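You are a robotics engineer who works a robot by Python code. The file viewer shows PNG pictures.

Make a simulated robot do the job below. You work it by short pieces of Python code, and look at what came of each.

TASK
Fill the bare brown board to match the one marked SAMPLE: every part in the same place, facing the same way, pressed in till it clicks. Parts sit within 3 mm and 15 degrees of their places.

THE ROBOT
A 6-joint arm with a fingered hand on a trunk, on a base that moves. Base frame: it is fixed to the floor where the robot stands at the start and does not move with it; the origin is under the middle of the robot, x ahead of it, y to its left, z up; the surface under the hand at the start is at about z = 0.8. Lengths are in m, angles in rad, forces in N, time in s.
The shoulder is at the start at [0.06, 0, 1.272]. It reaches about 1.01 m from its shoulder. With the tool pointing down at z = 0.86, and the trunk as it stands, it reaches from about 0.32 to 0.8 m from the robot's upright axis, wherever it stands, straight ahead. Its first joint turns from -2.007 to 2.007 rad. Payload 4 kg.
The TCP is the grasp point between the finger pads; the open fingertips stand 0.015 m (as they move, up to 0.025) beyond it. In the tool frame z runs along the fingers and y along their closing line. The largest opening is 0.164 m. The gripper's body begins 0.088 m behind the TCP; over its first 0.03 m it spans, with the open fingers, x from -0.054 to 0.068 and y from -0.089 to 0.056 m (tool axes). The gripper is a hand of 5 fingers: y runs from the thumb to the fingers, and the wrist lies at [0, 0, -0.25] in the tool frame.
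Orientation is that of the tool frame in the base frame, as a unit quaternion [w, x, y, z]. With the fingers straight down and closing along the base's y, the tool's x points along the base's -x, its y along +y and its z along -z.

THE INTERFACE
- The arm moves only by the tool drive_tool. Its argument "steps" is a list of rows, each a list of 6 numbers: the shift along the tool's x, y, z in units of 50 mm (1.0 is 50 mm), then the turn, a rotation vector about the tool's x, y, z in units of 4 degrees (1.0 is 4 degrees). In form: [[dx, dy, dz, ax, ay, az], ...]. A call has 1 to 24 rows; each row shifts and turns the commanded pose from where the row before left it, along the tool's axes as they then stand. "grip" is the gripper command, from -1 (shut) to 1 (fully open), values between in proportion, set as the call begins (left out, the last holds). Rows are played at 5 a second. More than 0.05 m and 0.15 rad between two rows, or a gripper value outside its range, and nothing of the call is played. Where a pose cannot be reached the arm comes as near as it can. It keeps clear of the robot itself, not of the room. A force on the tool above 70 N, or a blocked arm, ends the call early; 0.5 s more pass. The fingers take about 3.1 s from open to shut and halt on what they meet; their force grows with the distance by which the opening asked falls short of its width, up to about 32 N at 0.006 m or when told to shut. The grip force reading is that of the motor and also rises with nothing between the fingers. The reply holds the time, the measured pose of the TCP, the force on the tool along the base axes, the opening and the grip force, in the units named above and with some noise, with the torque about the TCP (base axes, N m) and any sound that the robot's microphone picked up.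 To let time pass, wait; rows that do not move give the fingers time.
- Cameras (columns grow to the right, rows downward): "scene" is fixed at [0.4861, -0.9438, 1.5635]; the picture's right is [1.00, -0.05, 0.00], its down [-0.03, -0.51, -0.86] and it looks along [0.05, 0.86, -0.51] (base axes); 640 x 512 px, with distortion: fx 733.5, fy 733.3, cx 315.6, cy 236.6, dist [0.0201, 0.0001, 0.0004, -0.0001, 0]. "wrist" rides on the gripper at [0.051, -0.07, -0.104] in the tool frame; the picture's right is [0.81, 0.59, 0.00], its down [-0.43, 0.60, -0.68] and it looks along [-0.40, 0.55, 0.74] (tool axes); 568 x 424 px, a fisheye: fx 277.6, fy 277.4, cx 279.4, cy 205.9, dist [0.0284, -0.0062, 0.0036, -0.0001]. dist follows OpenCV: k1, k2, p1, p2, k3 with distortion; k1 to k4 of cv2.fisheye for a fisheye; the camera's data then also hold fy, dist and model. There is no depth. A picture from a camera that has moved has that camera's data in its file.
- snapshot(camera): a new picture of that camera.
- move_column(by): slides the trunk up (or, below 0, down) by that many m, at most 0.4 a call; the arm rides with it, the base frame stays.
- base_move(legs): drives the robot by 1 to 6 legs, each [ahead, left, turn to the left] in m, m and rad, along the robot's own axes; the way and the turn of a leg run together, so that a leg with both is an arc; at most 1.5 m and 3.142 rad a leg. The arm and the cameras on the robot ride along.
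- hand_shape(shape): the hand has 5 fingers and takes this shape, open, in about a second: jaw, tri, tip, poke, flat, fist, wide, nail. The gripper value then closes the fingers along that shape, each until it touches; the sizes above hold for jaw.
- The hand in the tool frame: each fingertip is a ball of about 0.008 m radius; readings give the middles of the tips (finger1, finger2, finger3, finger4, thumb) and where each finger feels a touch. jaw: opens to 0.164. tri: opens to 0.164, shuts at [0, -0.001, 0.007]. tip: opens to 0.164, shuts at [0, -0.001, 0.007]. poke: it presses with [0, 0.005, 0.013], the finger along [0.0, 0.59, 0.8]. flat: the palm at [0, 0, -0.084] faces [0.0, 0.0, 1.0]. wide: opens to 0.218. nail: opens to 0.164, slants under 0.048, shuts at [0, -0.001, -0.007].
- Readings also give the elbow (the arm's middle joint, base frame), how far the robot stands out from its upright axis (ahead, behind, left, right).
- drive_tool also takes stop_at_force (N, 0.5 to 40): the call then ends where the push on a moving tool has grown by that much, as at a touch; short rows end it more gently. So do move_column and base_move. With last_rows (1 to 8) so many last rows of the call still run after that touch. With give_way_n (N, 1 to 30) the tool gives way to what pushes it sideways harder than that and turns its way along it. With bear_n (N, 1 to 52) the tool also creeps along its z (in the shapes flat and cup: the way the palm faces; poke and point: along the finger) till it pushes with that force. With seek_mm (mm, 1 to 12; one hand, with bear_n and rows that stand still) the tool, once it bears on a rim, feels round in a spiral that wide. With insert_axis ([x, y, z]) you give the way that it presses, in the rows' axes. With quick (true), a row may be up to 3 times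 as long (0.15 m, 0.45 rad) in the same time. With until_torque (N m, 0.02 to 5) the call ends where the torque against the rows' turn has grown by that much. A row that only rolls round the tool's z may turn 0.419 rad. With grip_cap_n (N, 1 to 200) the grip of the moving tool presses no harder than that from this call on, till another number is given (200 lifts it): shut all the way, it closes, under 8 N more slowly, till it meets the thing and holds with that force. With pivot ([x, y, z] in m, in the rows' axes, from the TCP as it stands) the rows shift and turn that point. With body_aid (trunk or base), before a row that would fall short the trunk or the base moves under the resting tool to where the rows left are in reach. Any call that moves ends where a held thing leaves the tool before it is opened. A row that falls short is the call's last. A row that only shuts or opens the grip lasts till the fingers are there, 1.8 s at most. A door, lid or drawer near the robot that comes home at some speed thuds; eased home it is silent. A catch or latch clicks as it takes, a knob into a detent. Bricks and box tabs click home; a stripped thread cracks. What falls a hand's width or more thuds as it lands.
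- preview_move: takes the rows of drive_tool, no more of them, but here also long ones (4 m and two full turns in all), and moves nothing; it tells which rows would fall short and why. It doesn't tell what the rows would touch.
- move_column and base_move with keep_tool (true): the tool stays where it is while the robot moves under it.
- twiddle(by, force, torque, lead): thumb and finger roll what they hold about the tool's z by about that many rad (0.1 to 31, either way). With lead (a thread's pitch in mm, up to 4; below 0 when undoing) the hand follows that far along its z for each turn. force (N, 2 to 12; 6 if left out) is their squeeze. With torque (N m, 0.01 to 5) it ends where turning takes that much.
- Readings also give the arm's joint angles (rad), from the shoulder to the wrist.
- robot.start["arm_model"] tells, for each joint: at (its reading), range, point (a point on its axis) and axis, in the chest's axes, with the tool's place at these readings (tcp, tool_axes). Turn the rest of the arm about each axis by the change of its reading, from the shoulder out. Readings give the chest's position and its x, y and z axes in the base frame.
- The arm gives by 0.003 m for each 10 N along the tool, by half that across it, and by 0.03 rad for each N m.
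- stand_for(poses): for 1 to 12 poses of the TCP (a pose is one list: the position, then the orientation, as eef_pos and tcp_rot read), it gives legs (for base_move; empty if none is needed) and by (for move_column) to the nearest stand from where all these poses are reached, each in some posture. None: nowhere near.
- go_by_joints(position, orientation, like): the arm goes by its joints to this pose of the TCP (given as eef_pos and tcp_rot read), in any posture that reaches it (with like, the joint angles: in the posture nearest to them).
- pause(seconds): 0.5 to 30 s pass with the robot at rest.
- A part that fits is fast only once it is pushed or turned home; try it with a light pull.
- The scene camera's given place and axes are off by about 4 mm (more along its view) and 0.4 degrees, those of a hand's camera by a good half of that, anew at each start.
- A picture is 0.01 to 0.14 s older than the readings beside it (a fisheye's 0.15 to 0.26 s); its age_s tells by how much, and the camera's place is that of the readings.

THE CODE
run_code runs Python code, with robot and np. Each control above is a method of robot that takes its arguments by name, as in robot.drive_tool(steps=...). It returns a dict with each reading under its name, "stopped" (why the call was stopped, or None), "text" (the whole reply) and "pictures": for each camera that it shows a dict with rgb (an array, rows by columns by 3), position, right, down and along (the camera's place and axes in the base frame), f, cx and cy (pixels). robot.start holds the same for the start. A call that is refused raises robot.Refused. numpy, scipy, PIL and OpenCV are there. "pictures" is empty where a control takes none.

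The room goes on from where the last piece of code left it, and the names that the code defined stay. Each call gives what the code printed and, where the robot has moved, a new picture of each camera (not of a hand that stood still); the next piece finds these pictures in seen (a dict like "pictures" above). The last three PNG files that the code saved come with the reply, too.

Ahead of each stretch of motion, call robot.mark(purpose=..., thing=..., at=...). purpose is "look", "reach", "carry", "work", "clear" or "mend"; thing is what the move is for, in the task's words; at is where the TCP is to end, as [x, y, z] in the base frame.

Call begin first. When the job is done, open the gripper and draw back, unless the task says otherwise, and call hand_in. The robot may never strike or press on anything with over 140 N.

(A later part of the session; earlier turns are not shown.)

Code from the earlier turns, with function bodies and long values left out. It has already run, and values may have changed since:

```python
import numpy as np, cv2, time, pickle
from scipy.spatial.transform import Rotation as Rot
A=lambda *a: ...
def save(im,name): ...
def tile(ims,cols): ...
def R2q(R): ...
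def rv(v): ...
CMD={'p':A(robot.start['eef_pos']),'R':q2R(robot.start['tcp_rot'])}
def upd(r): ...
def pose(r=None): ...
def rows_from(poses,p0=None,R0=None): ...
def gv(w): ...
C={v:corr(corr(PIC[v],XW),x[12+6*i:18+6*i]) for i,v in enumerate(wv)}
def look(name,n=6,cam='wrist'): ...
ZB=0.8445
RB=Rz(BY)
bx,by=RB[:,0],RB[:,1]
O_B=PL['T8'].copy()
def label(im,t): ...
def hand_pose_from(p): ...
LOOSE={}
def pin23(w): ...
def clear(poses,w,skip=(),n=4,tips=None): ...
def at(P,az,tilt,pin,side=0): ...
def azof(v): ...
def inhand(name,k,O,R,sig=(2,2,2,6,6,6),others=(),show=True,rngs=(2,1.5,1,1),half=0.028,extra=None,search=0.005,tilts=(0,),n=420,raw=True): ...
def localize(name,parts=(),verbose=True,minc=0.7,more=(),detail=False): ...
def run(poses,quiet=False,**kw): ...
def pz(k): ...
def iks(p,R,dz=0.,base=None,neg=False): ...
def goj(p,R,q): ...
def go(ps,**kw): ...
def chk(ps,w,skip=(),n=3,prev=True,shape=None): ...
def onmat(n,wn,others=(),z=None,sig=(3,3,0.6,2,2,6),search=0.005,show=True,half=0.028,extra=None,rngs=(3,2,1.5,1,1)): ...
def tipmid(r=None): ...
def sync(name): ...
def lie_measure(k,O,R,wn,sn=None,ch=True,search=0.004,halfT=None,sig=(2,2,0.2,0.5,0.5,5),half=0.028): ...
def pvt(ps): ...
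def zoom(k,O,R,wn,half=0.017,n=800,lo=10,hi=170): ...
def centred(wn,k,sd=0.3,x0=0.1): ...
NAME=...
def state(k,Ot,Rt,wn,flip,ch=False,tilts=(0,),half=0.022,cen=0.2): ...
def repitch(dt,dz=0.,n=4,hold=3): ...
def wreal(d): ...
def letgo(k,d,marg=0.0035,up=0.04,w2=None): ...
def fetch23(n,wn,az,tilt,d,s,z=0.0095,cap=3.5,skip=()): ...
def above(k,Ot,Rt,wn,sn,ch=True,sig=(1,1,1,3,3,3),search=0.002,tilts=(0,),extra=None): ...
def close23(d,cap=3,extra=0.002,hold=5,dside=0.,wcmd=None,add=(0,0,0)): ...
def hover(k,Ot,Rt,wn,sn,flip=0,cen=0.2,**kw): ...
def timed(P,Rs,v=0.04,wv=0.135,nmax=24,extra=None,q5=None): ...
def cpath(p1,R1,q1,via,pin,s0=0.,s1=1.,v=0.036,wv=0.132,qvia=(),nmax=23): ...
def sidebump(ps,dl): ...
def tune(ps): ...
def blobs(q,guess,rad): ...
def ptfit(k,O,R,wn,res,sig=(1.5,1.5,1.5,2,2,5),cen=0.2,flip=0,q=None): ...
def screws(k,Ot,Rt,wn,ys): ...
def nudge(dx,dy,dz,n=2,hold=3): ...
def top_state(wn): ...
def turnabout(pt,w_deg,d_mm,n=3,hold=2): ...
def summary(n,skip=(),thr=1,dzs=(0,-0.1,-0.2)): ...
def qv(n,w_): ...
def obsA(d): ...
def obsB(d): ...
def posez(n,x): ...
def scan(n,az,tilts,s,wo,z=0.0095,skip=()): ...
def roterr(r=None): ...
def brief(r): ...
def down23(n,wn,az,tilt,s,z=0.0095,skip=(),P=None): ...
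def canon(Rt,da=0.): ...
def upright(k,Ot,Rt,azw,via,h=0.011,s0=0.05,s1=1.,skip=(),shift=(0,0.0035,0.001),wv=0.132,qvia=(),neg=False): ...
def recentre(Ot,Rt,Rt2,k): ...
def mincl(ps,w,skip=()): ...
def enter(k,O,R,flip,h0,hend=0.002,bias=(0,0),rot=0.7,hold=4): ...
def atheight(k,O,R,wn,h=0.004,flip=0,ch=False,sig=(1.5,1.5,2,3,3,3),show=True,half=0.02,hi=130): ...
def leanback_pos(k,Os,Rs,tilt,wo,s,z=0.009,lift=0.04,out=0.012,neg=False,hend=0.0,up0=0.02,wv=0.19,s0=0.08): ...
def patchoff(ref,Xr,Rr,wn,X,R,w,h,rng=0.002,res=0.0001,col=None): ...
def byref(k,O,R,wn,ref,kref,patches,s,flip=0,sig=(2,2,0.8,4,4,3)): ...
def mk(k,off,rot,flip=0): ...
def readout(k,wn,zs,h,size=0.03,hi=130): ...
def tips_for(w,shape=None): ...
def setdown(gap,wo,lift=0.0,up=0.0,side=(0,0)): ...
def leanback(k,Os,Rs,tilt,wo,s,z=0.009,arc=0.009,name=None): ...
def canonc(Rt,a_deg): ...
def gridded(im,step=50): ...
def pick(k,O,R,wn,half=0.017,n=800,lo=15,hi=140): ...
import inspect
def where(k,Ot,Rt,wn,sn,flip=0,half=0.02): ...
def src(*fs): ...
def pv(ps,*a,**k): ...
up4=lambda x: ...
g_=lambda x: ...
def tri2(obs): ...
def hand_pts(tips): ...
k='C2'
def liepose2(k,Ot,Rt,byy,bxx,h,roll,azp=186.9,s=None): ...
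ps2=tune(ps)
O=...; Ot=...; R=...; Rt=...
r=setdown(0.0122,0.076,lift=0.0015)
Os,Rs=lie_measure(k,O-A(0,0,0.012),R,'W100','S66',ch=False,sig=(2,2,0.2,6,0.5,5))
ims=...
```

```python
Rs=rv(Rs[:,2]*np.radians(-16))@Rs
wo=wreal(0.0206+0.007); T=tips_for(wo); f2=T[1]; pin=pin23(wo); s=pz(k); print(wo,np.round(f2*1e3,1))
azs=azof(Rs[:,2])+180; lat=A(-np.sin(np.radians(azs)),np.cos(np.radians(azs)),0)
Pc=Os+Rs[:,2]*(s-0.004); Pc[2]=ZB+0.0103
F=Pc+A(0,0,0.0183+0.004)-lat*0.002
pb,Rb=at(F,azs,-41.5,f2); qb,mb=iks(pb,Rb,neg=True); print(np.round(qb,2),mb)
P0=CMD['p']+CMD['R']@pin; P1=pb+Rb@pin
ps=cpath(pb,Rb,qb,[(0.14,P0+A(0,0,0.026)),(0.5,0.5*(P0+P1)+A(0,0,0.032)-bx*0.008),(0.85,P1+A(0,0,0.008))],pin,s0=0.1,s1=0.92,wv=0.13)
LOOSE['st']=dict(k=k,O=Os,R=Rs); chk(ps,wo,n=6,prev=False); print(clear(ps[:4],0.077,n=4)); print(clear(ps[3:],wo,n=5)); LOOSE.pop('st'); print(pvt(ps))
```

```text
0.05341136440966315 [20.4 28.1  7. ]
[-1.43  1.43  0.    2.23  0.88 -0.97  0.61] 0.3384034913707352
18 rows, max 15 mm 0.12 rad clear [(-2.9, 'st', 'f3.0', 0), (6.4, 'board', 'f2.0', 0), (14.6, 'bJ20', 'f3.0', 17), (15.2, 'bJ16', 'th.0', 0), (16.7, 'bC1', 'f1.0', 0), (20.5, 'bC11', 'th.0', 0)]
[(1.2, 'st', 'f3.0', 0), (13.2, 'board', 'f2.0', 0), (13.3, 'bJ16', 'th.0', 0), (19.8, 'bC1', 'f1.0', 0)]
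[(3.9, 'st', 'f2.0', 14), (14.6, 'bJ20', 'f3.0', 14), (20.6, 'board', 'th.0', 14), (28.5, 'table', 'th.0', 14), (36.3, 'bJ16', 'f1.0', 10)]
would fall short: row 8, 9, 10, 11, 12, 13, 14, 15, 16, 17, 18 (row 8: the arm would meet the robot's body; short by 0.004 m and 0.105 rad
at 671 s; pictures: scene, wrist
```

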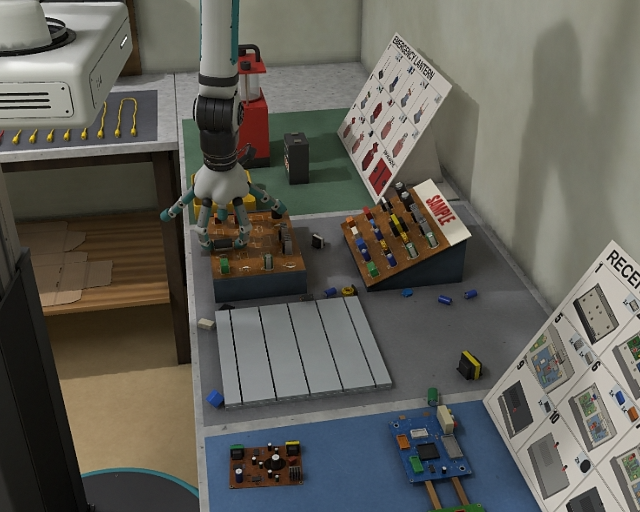

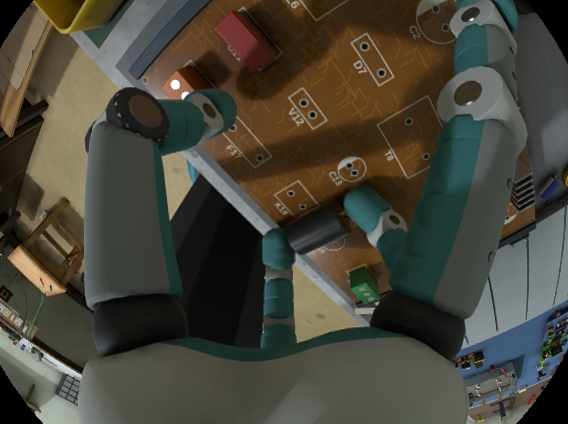

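```python
t=robot.preview_move(steps=rows_from(ps))['text']; print(t[:900])
Pp=Os+Rs[:,2]*s; Pp[2]=ZB+0.0105
for dyy in (0,0.01,0.02,0.03):
    pb2,Rb2=at(Pp+by*dyy,azs,-41.5,pin); qb2,_=iks(pb2,Rb2,neg=True); P1=pb2+Rb2@pin
    ps_=cpath(pb2,Rb2,qb2,[(0.14,P0+A(0,0,0.026)),(0.5,0.5*(P0+P1)+A(0,0,0.032)),(0.85,P1+A(0,0,0.02))],pin,s0=0.1,s1=0.92,wv=0.13)
    print(dyy,len(ps_),pvt(ps_))
print(robot.stand_for(poses=[list(pb)+list(R2q(Rb))]))
```

```text
would fall short: row 8, 9, 10, 11, 12, 13, 14, 15, 16, 17, 18 (row 8: the arm would meet the robot's body; short by 0.004 m and 0.105 rad; another posture of the arm reaches the last pose; with body_aid the robot looks for a place from which the rows are in reach)
fingertips at the last pose, as now bent (base frame): [[0.3, 0.318, 0.848], [0.378, 0.241, 0.884], [0.384, 0.188, 0.884], [0.334, 0.1, 0.844], [0.319, 0.206, 0.828]]
0 18 would fall short: row 9, 10, 11, 12, 13, 14, 15, 16, 17 (row 9: the arm would meet the robot's body; short by 0.006 m and 0.122 rad
0.01 18 would fall short: row 9, 10, 11, 12, 13, 14, 15 (row 9: the arm would meet the robot's body; short by 0.004 m and 0.105 rad
0.02 18 would fall short: row 9, 10, 11 (row 9: the arm would meet the robot's body; short by 0.002 m and 0.052 rad
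0.03 18 every row is in reach
{'stopped': None, 'text': 'legs: []\nby: 0.0', 'legs': [], 'by': 0.0, 'pictures': {}}
at 671 s; pictures: scene, wrist
```

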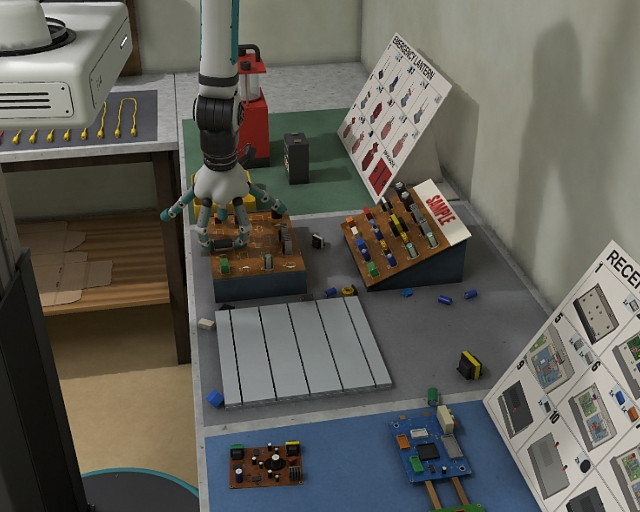

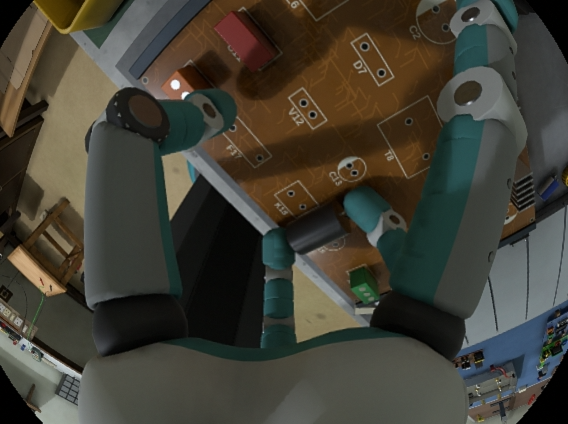

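```python
c0=(CMD['p'].copy(),CMD['R'].copy()); lift=[(c0[0]+A(0,0,h),c0[1]) for h in (0.008,0.02,0.03)]
for sh in ((0.02,0.04),(0.03,0.05),(0.035,0.06)):
    d=A(sh[0],sh[1],0); pb_=pb+d; qb_,_=iks(pb_,Rb,neg=True); CMD['p']=lift[-1][0]; P0=CMD['p']+CMD['R']@pin; P1=pb_+Rb@pin
    ps_=cpath(pb_,Rb,qb_,[(0.5,0.5*(P0+P1)+A(0,0,0.014)),(0.85,P1+A(0,0,0.008))],pin,s0=0.0,s1=0.92,wv=0.13); CMD['p']=c0[0]
    print(sh,len(ps_),pvt(lift+ps_))
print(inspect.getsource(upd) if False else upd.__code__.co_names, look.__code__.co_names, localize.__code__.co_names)
```

```text
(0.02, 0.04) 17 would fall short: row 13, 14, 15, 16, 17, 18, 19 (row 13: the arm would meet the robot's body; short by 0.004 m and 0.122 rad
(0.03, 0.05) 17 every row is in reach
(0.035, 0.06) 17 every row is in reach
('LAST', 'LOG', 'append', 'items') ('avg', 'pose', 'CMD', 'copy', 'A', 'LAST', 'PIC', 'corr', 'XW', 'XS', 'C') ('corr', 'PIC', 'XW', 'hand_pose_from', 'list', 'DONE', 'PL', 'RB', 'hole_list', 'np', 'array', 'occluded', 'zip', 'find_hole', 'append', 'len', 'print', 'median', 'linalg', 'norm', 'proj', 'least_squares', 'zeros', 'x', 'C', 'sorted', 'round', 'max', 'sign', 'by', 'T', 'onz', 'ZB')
at 671 s; pictures: scene, wrist
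```

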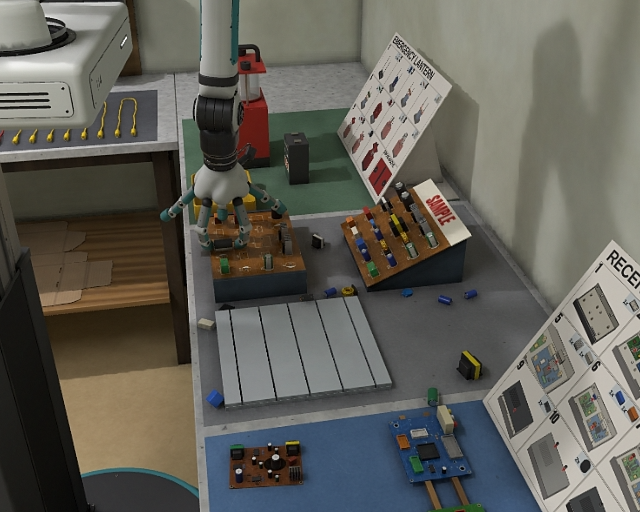

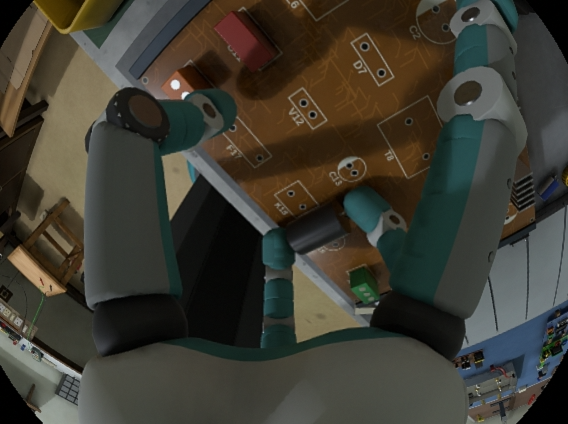

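```python
lift=[(c0[0]+A(0,0,h)-bx*0.001,c0[1]) for h in (0.006,0.018,0.03)]
dB=A(-0.033,-0.056,0); LOOSE['st']=dict(k=k,O=Os,R=Rs)
cl=clear([(lift[-1][0]+dB*s_,c0[1]) for s_ in np.linspace(0,1,9)],0.077,n=3); LOOSE.pop('st'); print(cl); assert cl[0][0]>5
robot.mark(purpose='clear',thing=NAME[k],at=list(lift[-1][0])); r=run(lift)
e0=pose()[0]-CMD['p']
robot.mark(purpose='reach',thing=NAME[k],at=list(lift[-1][0]+dB))
r=upd(robot.base_move(legs=[[dB[0],dB[1],0.0]])); print(r['stopped'],r['robot x, y, heading'])
CMD['p']=pose()[0]-e0; CMD['R']=pose()[1]; brief(r)
look('W102',10); localize('W102',[(k,Os,Rs)]); hp,hR=hand_pose_from(C['W102']); print(np.round((hp-CMD['p'])*1e3,1),np.round(np.degrees(Rot.from_matrix(hR@CMD['R'].T).as_rotvec()),2))
Os,Rs=lie_measure(k,Os,Rs,'W102','S68',ch=False,sig=(2,2,0.2,0.5,0.5,5))
```

```text
[(11.4, 'st', 'f2.0', 1), (17.5, 'bJ20', 'f2.0', 8), (29.2, 'bJ16', 'th.0', 0)]
t 672.2 p [0.3762 0.2779 0.8967] err [-1.6 -2.3  0.5] rot [ 0.2  0.1 -0.3] F [0.1, -0.3, 0.4] w 0.0767 gf 0.0   
None [0.0699, -0.0533, 0.001]
t 673.7 p [0.3437 0.2204 0.8962] err [-1.6 -2.3  0.5] rot [0. 0. 0.] F [-0.6, -0.8, -0.2] w 0.0767 gf 0.0   
localize n 8 ['C13', 'C19', 'F17', 'K18', 'L14', 'T8'] shift mm [ 0.75  1.24 -0.41] rot mrad [-1.4 -1.6 -1.3] px med 0.12 max 0.20
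[0.1 2.  0.1] [0.01 0.13 0.16]
localize n 8 ['C13', 'C19', 'F17', 'K18', 'L14', 'T8'] shift mm [ 0.74  1.25 -0.41] rot mrad [-1.5 -1.6 -1.2] px med 0.12 max 0.20
hand-cmd [0.1 2.  0.1]
st centre [0.3797 0.2392 0.8548] moved [0.  0.4 0. ] az -172.1 pitch -0.3 roll -24.4 score 0.43
  in board frame [-58.2 -13.5  10.4] tips [-113.5  -59.9   40.4]
at 674 s; pictures: scene, wrist, a.png
```

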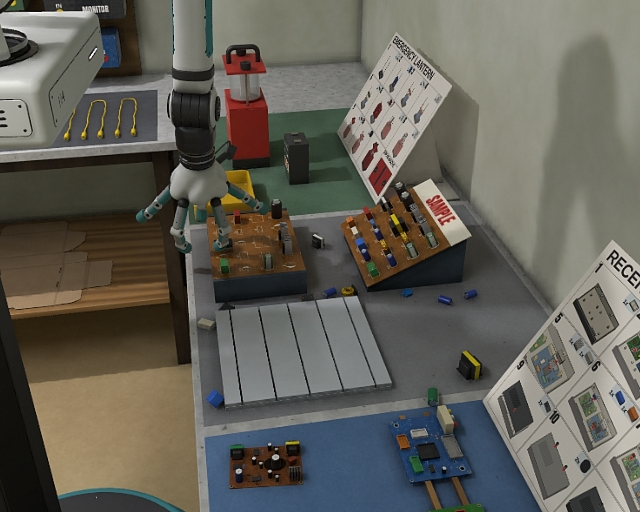

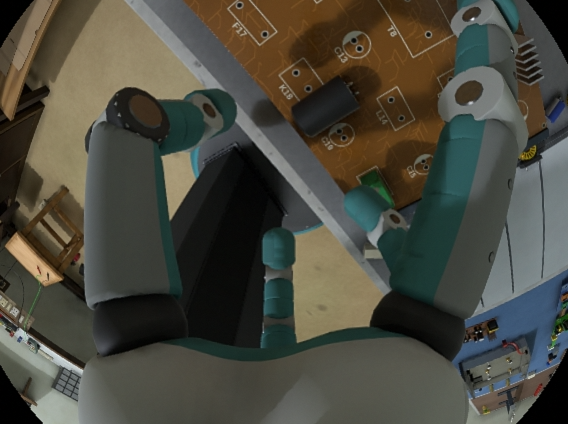

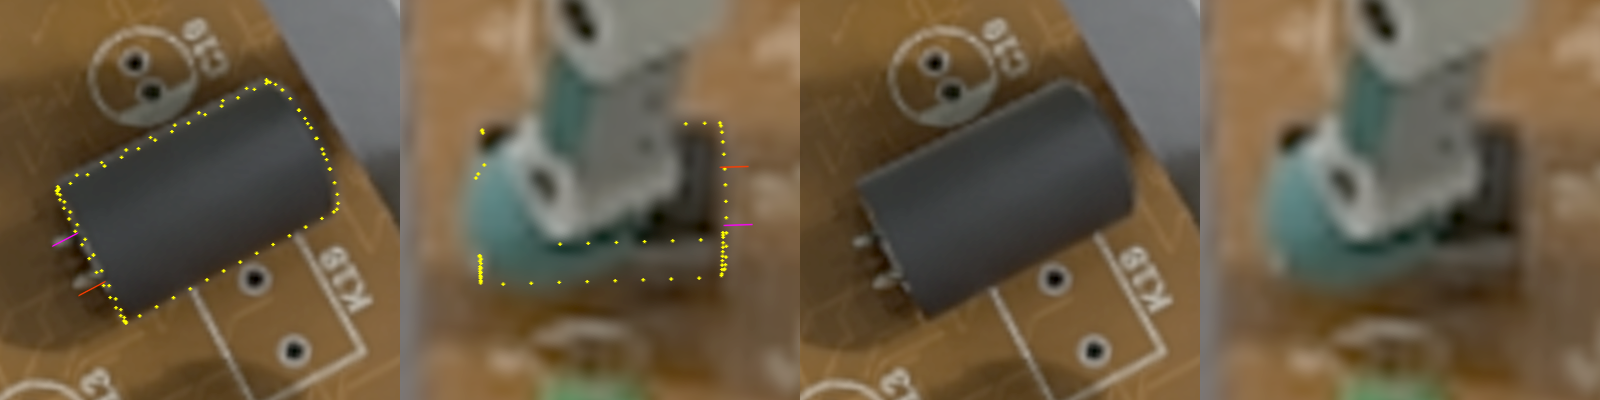

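```python
azs=azof(Rs[:,2])+180; lat=A(-np.sin(np.radians(azs)),np.cos(np.radians(azs)),0)
Pc=Os+Rs[:,2]*(s-0.005); Pc[2]=ZB+0.0103
F=Pc+A(0,0,0.0183+0.004)-lat*0.0025
pb,Rb=at(F,azs,-41.5,f2); qb,mb=iks(pb,Rb,neg=True); print(np.round(qb,2),mb)
P0=CMD['p']+CMD['R']@pin; P1=pb+Rb@pin
ps=cpath(pb,Rb,qb,[(0.5,0.5*(P0+P1)+A(0,0,0.014)),(0.85,P1+A(0,0,0.008))],pin,s0=0.0,s1=0.92,wv=0.13)
LOOSE['st']=dict(k=k,O=Os,R=Rs); cl=clear(ps,wo,n=4); print(cl); LOOSE.pop('st')
if pv(ps) and cl[0][0]>2.5:
    robot.mark(purpose='mend',thing=NAME[k],at=list(pb)); r=go(ps+[ps[-1]],grip=gv(wo))
    Os,Rs=lie_measure(k,Os,Rs,'W103',None,ch=False,sig=(2,2,0.2,8,0.5,3))
    q=pick(k,Os,Rs,'W103',half=0.026,n=800,lo=10,hi=170)
    hp,hR=hand_pose_from(C['W103']); print('f2 from axis',np.round((hp+hR@A(r['fingertips'])[1]-Os)@np.c_[Rs[:,2],lat,A(0,0,1)]*1e3,1))
```

```text
[-1.33  1.37  0.    2.12  0.9  -0.91  0.42] 0.4430420628685958
[(4.1, 'st', 'f2.0', 16), (14.5, 'bJ20', 'f3.0', 16), (19.5, 'board', 'th.0', 16), (28.5, 'table', 'th.0', 16)]
   every row is in reach
t 678.2 p [0.3499 0.2096 0.8642] err [-1.9 -2.7  0.5] rot [-0.2  0.   0.1] F [-0.6, 1.1, 0.2] w 0.0519 gf 0.1   
  q [-1.333, 1.368, 0.0, 2.135, 0.895, -0.911, 0.429]
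localize: too few 0
hand-cmd [-1.6 -1.3  0.4]
st centre [0.3824 0.2389 0.855 ] moved [ 2.7 -0.3  0.3] az -171.3 pitch -0.2 roll -24.8 score 0.68
  in board frame [-55.6 -13.9  10.6] tips [-82.3 -38.2  32.9]
f2 from axis [27.1 -4.3 22. ]
at 678 s; pictures: scene, wrist, a.png
```

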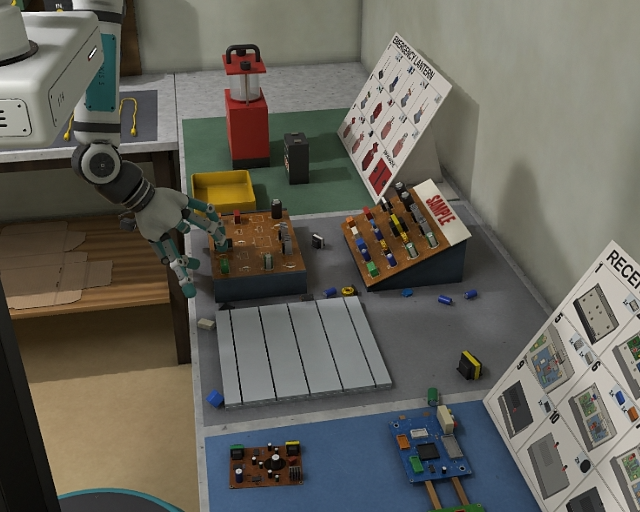

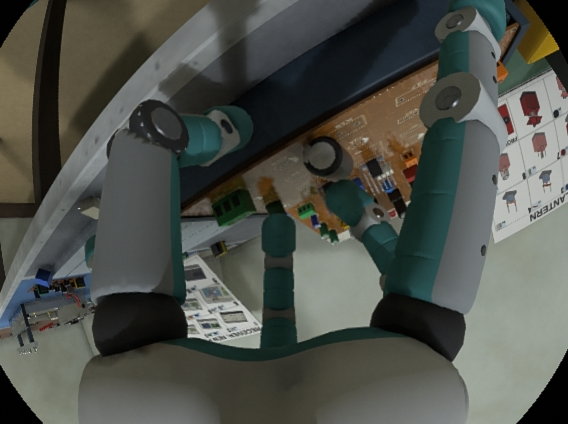

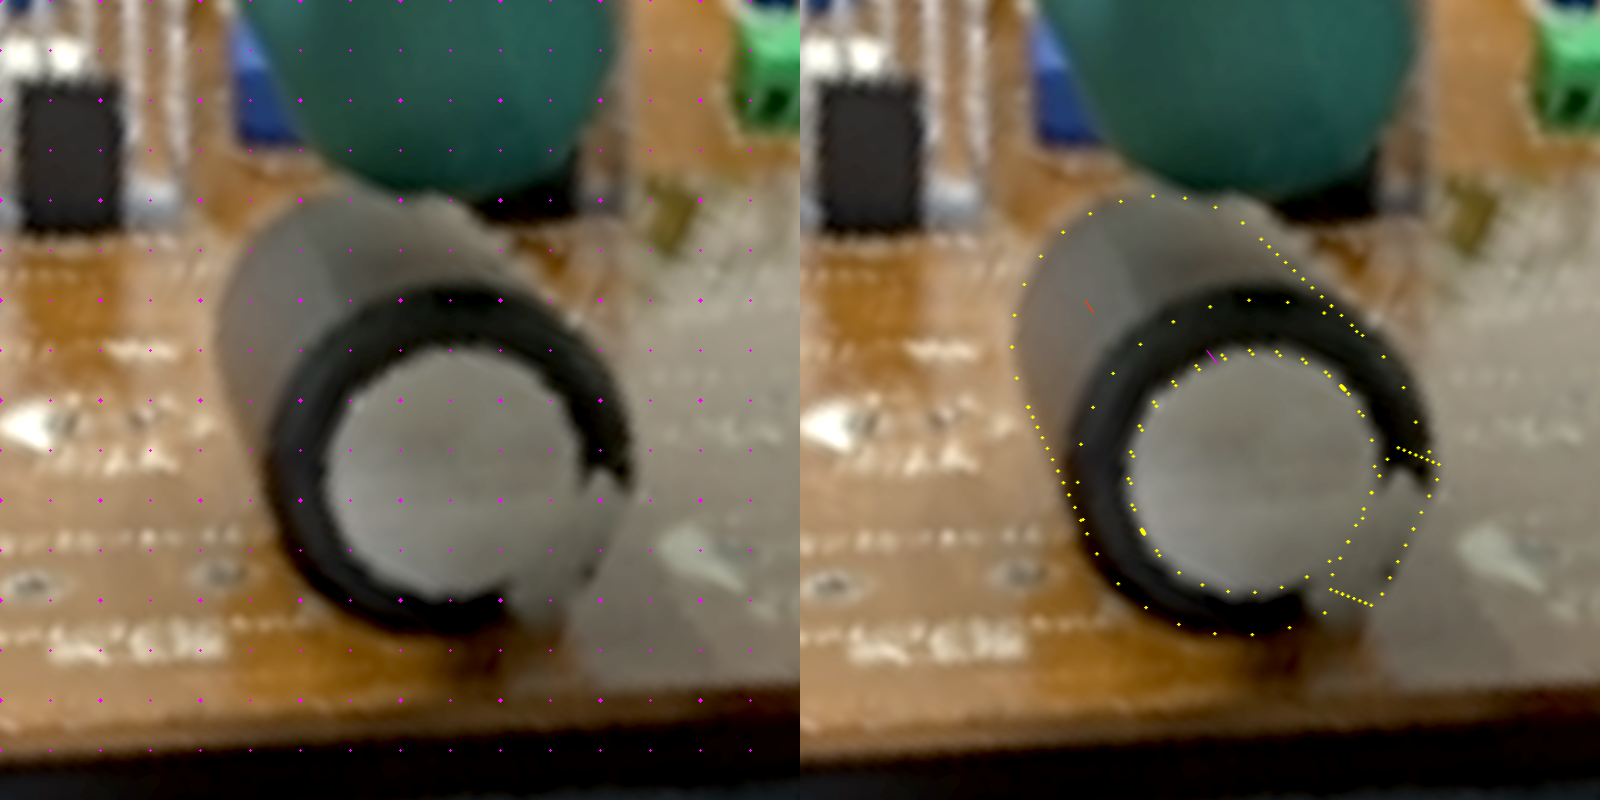

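```python
Os=Os-bx*0.003
p=CMD['p'].copy(); R_=CMD['R']
r=run([(p+lat*0.0006-A(0,0,0.002),R_),(p+lat*0.001-A(0,0,0.0034),R_)]+[(p+lat*0.001-A(0,0,0.0034),R_)]*3)
print(np.round(A(r['fingertips'])[[1,2]]*1e3,1).tolist())
```

```text
t 679.5 p [0.3491 0.2095 0.8617] err [-1.  -2.4  1. ] rot [-0.1 -0.   0.2] F [-0.34, -0.05, 0.7] w 0.0518 gf 0.0   {2: [23.6, 25.6, 15.3]}
[[19.1, 27.9, 7.3], [-20.0, 28.1, 6.8]]
at 680 s; pictures: scene, wrist
```

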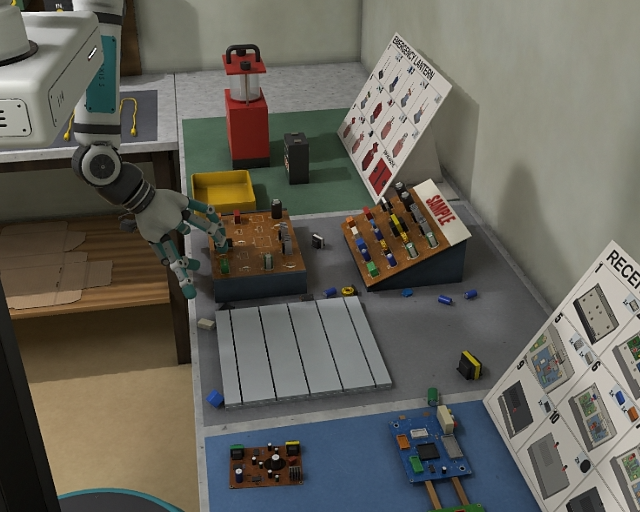

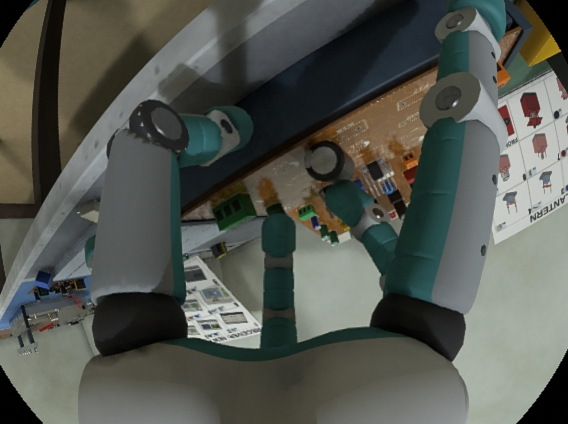

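```python
p=CMD['p'].copy()
r=run([(p+lat*d_-A(0,0,z_),R_) for d_,z_ in ((0.002,0.0002),(0.005,0.0001),(0.008,0.0001),(0.0105,0.0003),(0.012,0.0004))]+[(p+lat*0.012-A(0,0,0.0004),R_)]*2)
look('W104',10); Rs0=rv(Rs[:,2]*np.radians(25))@Rs; print(np.round(Rs0[:,1],2))
LOOSE['st']=dict(k=k,O=Os+lat*0.006,R=Rs0); onmat('st','W104',sig=(0.5,2,0.3,6,0.5,2),search=0.003,show=False); o=LOOSE.pop('st')
q=pick(k,o['O'],o['R'],'W104',half=0.026,n=800,lo=10,hi=170)
```

```text
t 681.1 p [0.3492 0.2213 0.8604] err [ 0.8 -2.5  0.1] rot [-0.2  0.   0.1] F [-0.16, 0.09, -0.25] w 0.0523 gf 0.0   
[ 0.15 -0.99  0.  ]
st centre [0.3754 0.2457 0.855 ] moved [-3.1  1.2  0. ] az -172.0 pitch -0.4 roll 0.4 score 0.67
at 681 s; pictures: scene, wrist, a.png
```

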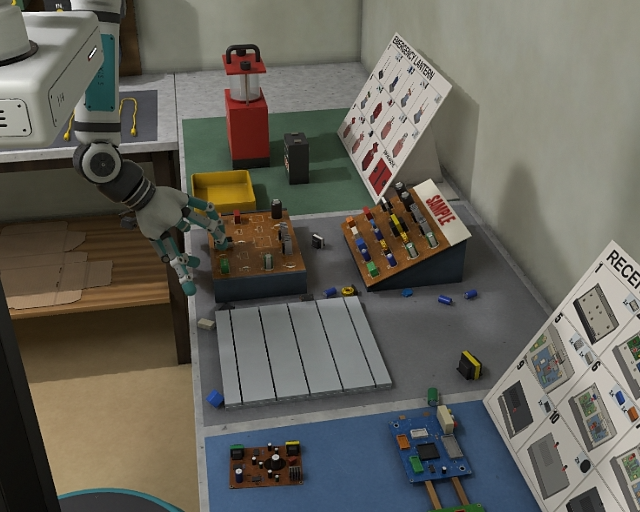

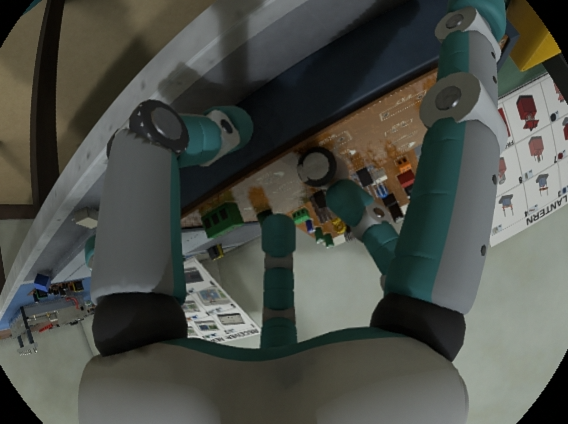

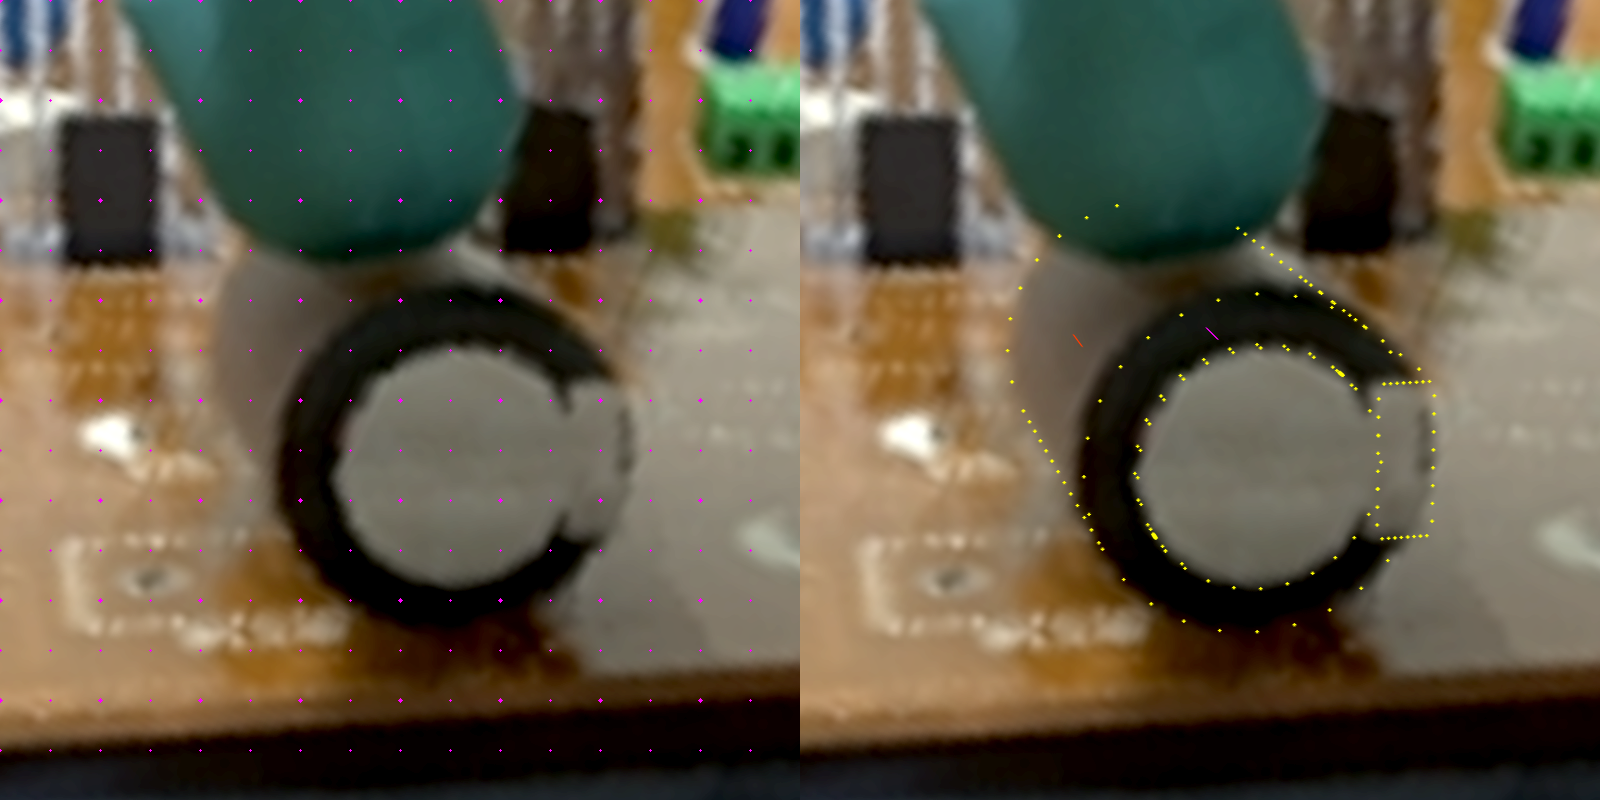

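```python
sync('W104'); Rs=o['R']; Os=o['O']; Os=Os+Rs[:,2]*((RB.T@(Os-O_B))[0]+0.0595); print(np.round(RB.T@(Os-O_B)*1e3,1))
azs=azof(Rs[:,2])+180
pin=tipmid(); Pp=Os+Rs[:,2]*s; Pp[2]=ZB+0.0105; pb,Rb=at(Pp,azs,-41.5,pin); p=CMD['p'].copy(); dl=(pb-p)@lat; da=(pb-p)-lat*dl; dz=da[2]; da[2]=0; print(dl,dz,da)
ps=[(p+lat*dl*a+da*a+A(0,0,z_),Rb) for a,z_ in ((0.05,0.002),(0.35,0.002),(0.75,-0.002),(0.97,dz*0.42),(1,dz*0.75),(1,dz*0.95),(1,dz))]
LOOSE['st']=dict(k=k,O=Os,R=Rs); print([clear([x],wo,n=2) for x in ps]); LOOSE.pop('st')
if pv(ps):
    robot.mark(purpose='reach',thing=NAME[k],at=list(pb)); r=run(ps+[ps[-1]])
    look('W105',8); LOOSE['st']=dict(k=k,O=Os,R=Rs); onmat('st','W105',sig=(0.5,2,0.3,6,0.5,2),search=0,show=False); o=LOOSE.pop('st')
    hp,hR=hand_pose_from(C['W105']); print('tips from axis',np.round((hp+A(r['fingertips'])[[1,2]]@hR.T-o['O'])@np.c_[Rs[:,2],lat,A(0,0,1)]*1e3,1))
    q=pick(k,o['O'],o['R'],'W105',half=0.03,n=700,lo=10,hi=170)
```

```text
[-59.5  -6.5  10.7]
0.01844580420441005 -0.017947111893931278 [-0.0045 -0.0006  0.    ]
[[(1.1, 'st', 'f2.0', 0), (21.4, 'board', 'th.0', 0)], [(2.6, 'st', 'f2.0', 0), (21.8, 'board', 'f2.0', 0)], [(3.4, 'st', 'f2.0', 0), (17.8, 'board', 'f2.0', 0)], [(3.4, 'st', 'f2.0', 0), (12.2, 'board', 'f2.0', 0)], [(2.0, 'st', 'f2.0', 0), (6.3, 'board', 'f2.0', 0)], [(1.7, 'st', 'f2.0', 0), (2.7, 'board', 'f2.0', 0)], [(1.7, 'st', 'f2.0', 0), (1.8, 'board', 'f2.0', 0)]]
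   every row is in reach
t 682.8 p [0.3413 0.2389 0.8429] err [-0.6 -1.6  1.9] rot [-0.2  0.   0.1] F [-0.3, -0.1, -0.7] w 0.0523 gf 0.1   
st centre [0.3774 0.2467 0.8543] moved [-0.2  0.8 -0.7] az -169.3 pitch -1.0 roll -0.6 score 0.70
tips from axis [[ 27.9  20.1   1.5]
 [ 27.6 -20.8   0.6]]
at 683 s; pictures: scene, wrist, a.png
```

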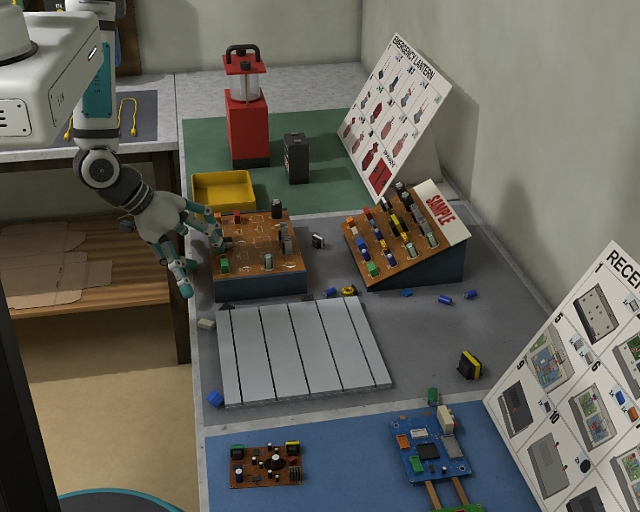

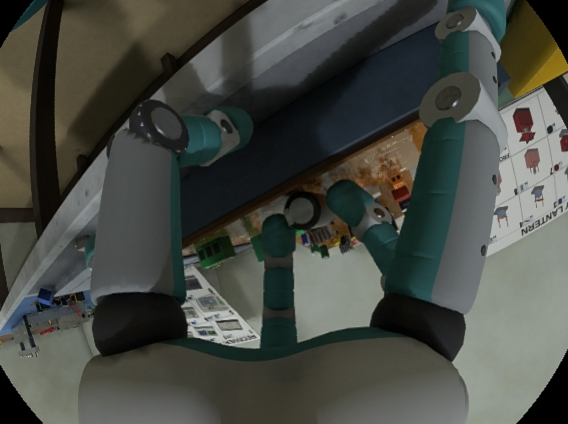

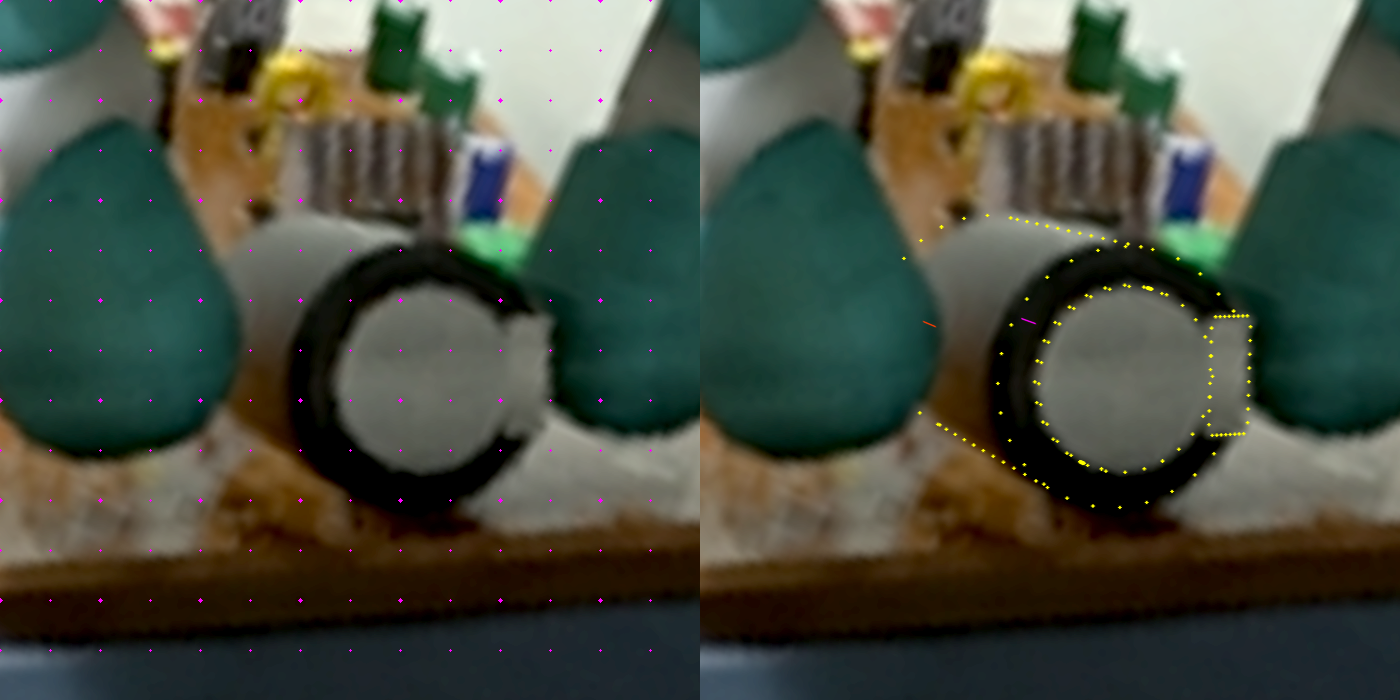

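```python
r=close23(0.0206,3.5,extra=0.0025,add=(0,0,-0.0007))
look('W106',10); look('S69',6,'scene'); hp,hR=hand_pose_from(C['W106'])
O,R,Ot,Rt=inhand('W106',k,o['O'],o['R'],sig=(1,1,1,6,3,3),search=0.002,show=False)
print('tips in part',np.round((A(r['fingertips'])[[1,2]]-Ot)@Rt*1e3,1).tolist())
q=pick(k,O,R,'W106',half=0.03,n=700,lo=10,hi=170)
```

```text
t 684.7 p [0.3463 0.2409 0.8459] err [-1.  -0.4  0.8] rot [-0.2  0.   0.1] F [0.5, 0.0, 1.6] w 0.0334 gf 3.4   {2: [10.6, 19.9, 6.0], 3: [-12.2, 18.6, 8.2]}
  tips [[17.6, 20.2, 6.6], [-17.8, 19.0, 6.7], [-0.8, -20.4, 4.7]]
fit [-0.41 -0.15  0.4   0.23  1.34  0.55] sd [0.69 0.38 0.18 1.16 0.51 0.8 ] n [128]
 score 0.71 base [0.3942 0.2504 0.8573] axis [-0.9824 -0.1819 -0.0413] yaz -79.5 | tool: base [ 1.7 42.6 23.6] axis [-0.0401 -0.7746 -0.6312]
tips in part [[1.1, -17.1, 27.5], [1.7, 18.3, 29.7]]
at 691 s; pictures: scene, wrist, a.png
```

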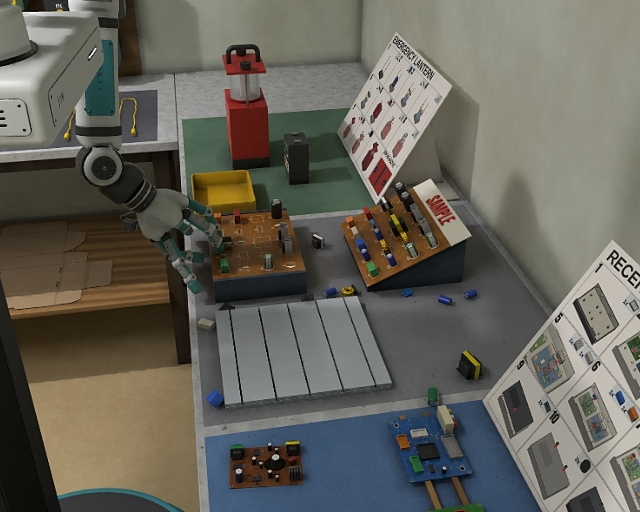

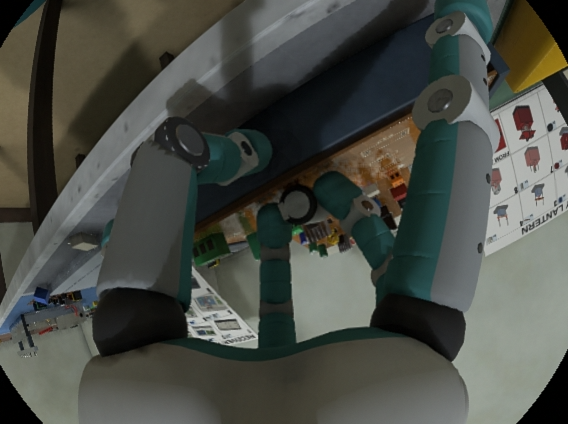

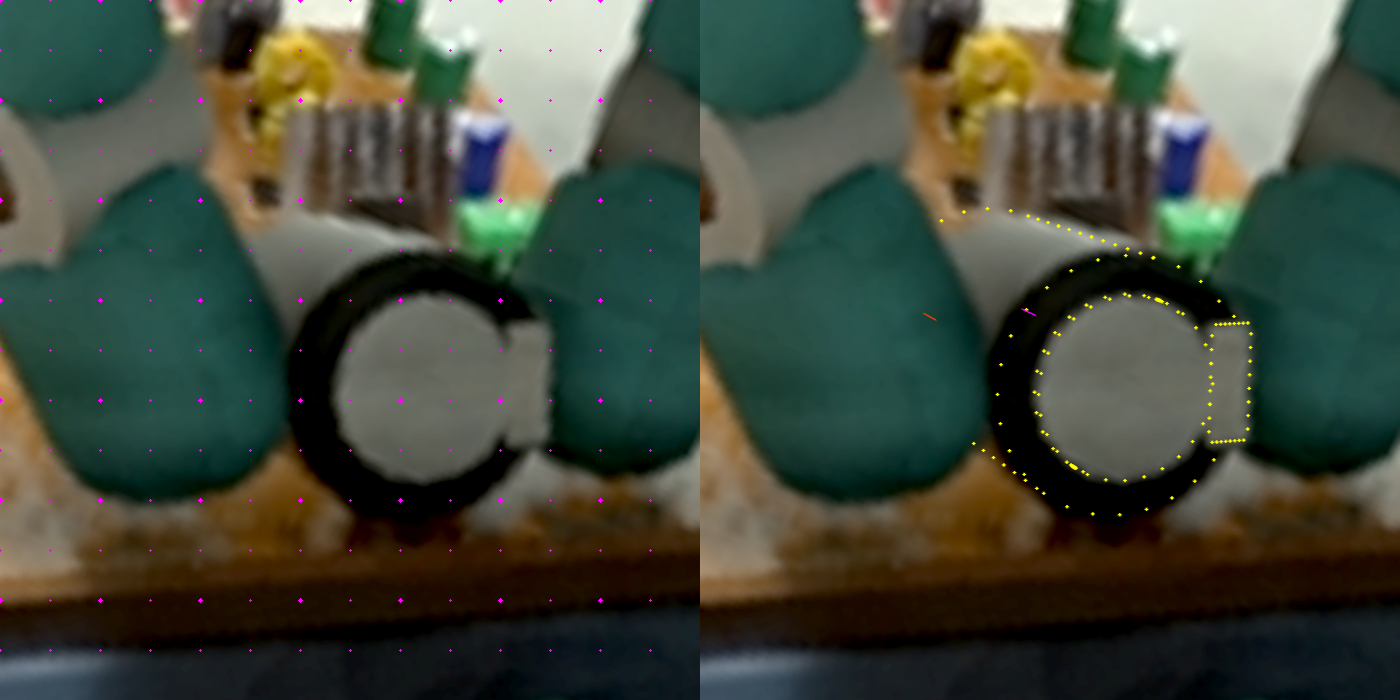

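```python
sync('W106'); Rt2=canonc(Rt,43); Ot_=recentre(Ot,Rt,Rt2,k)
via=lambda P0,P1:[(0.12,P0+A(0,0,0.03)-bx*0.004),(0.4,P0+A(0,0,0.085)+by*0.03+bx*0.02),(0.72,P1+A(0,0,0.06)-bx*0.025+by*0.005),(0.9,P1+A(0,0,0.02))]
ps,flip,Ot2,ok=upright(k,Ot_,Rt2,187,via,h=0.012,s0=0.08,s1=0.9,shift=(0,0.002,0.0005)); print(ok,len(ps) if ps else None)
```

```text
flip 0 [-172.9   47. ] side 0.0 [-1.08  1.28  0.    1.85 -2.17  0.81 -0.02] 0.6
23 rows, max 19 mm 0.17 rad clear [(7.6, 'bC1', 'f3.0', 22), (7.6, 'board', 'f2.0', 0), (11.3, 'bQ3', 'f2.0', 22)]
  at the end [(6.9, 'bC1', 'f3.1', 0), (9.2, 'bQ3', 'f2.1', 0), (17.9, 'board', 'f2.0', 0)]
  part clear [(6.2, 'board'), (20.2, 'bC1'), (24.0, 'bQ3')]
  crossing band -0.25 0.75 5
True 23
at 697 s; pictures: scene, wrist
```

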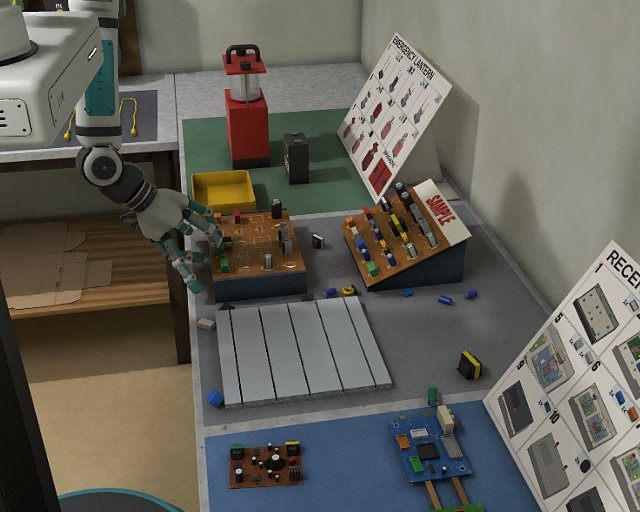

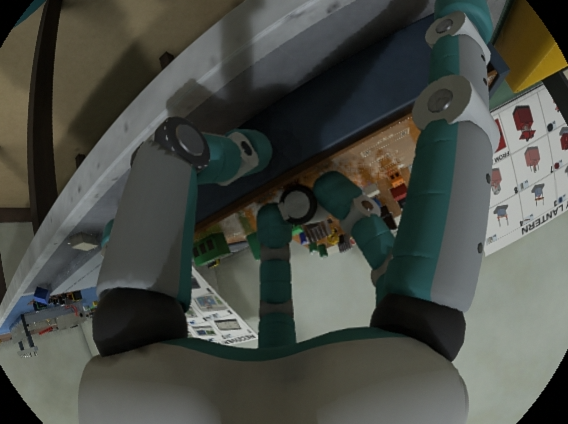

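```python
robot.mark(purpose='carry',thing=NAME[k],at=list(ps[-1][0]))
r=go(ps+[ps[-1]],grip_cap_n=6.5)
if not r['stopped']:
    O,R,Ot,Rt=hover(k,Ot2,Rt2,'W107','S70',flip,ch=False)
    q,im=zoom(k,O,R,'W107',half=0.024,n=800,lo=5,hi=130); save(tile([gridded(q['rgb']),im],2),'b.png')
```

```text
t 702.8 p [0.4942 0.3166 0.9031] err [-1.  -1.3  1.1] rot [-0.  -0.2  0.1] F [0.6, -0.5, -0.2] w 0.0293 gf 6.6   {2: [12.3, 16.0, 5.4], 3: [-9.7, 15.6, 4.7]}
  q [-1.082, 1.274, 0.0, 1.855, -2.175, 0.815, -0.012]
localize n 9 ['C5', 'D7', 'L14', 'L6', 'L9', 'V12', 'm'] shift mm [ 2.44  1.3  -0.39] rot mrad [ 3.   1.5 -3. ] px med 0.08 max 0.43
hand-cmd [ 1.4  1.4 -0.3]
fit [ 0.26  1.    0.21  2.43 -2.17 -3.23] sd [0.11 0.32 0.38 1.08 0.38 0.79] n [136, 86]
 score 0.69 base [0.4909 0.3192 0.8566] axis [-0.0398 -0.0426  0.9983] yaz 93.8 | tool: base [-0.8 37.1 26.4] axis [ 0.0412 -0.7036 -0.7095]
off mm [ 4.7  2.4 12.1] pins [5.  2.5 7.1] rot deg [ 2.2 -2.5 -3.1]
tips in part [[1.9, -16.6, 30.1], [1.0, 17.1, 30.6]]
at 703 s; pictures: scene, wrist, a.png, b.png
```

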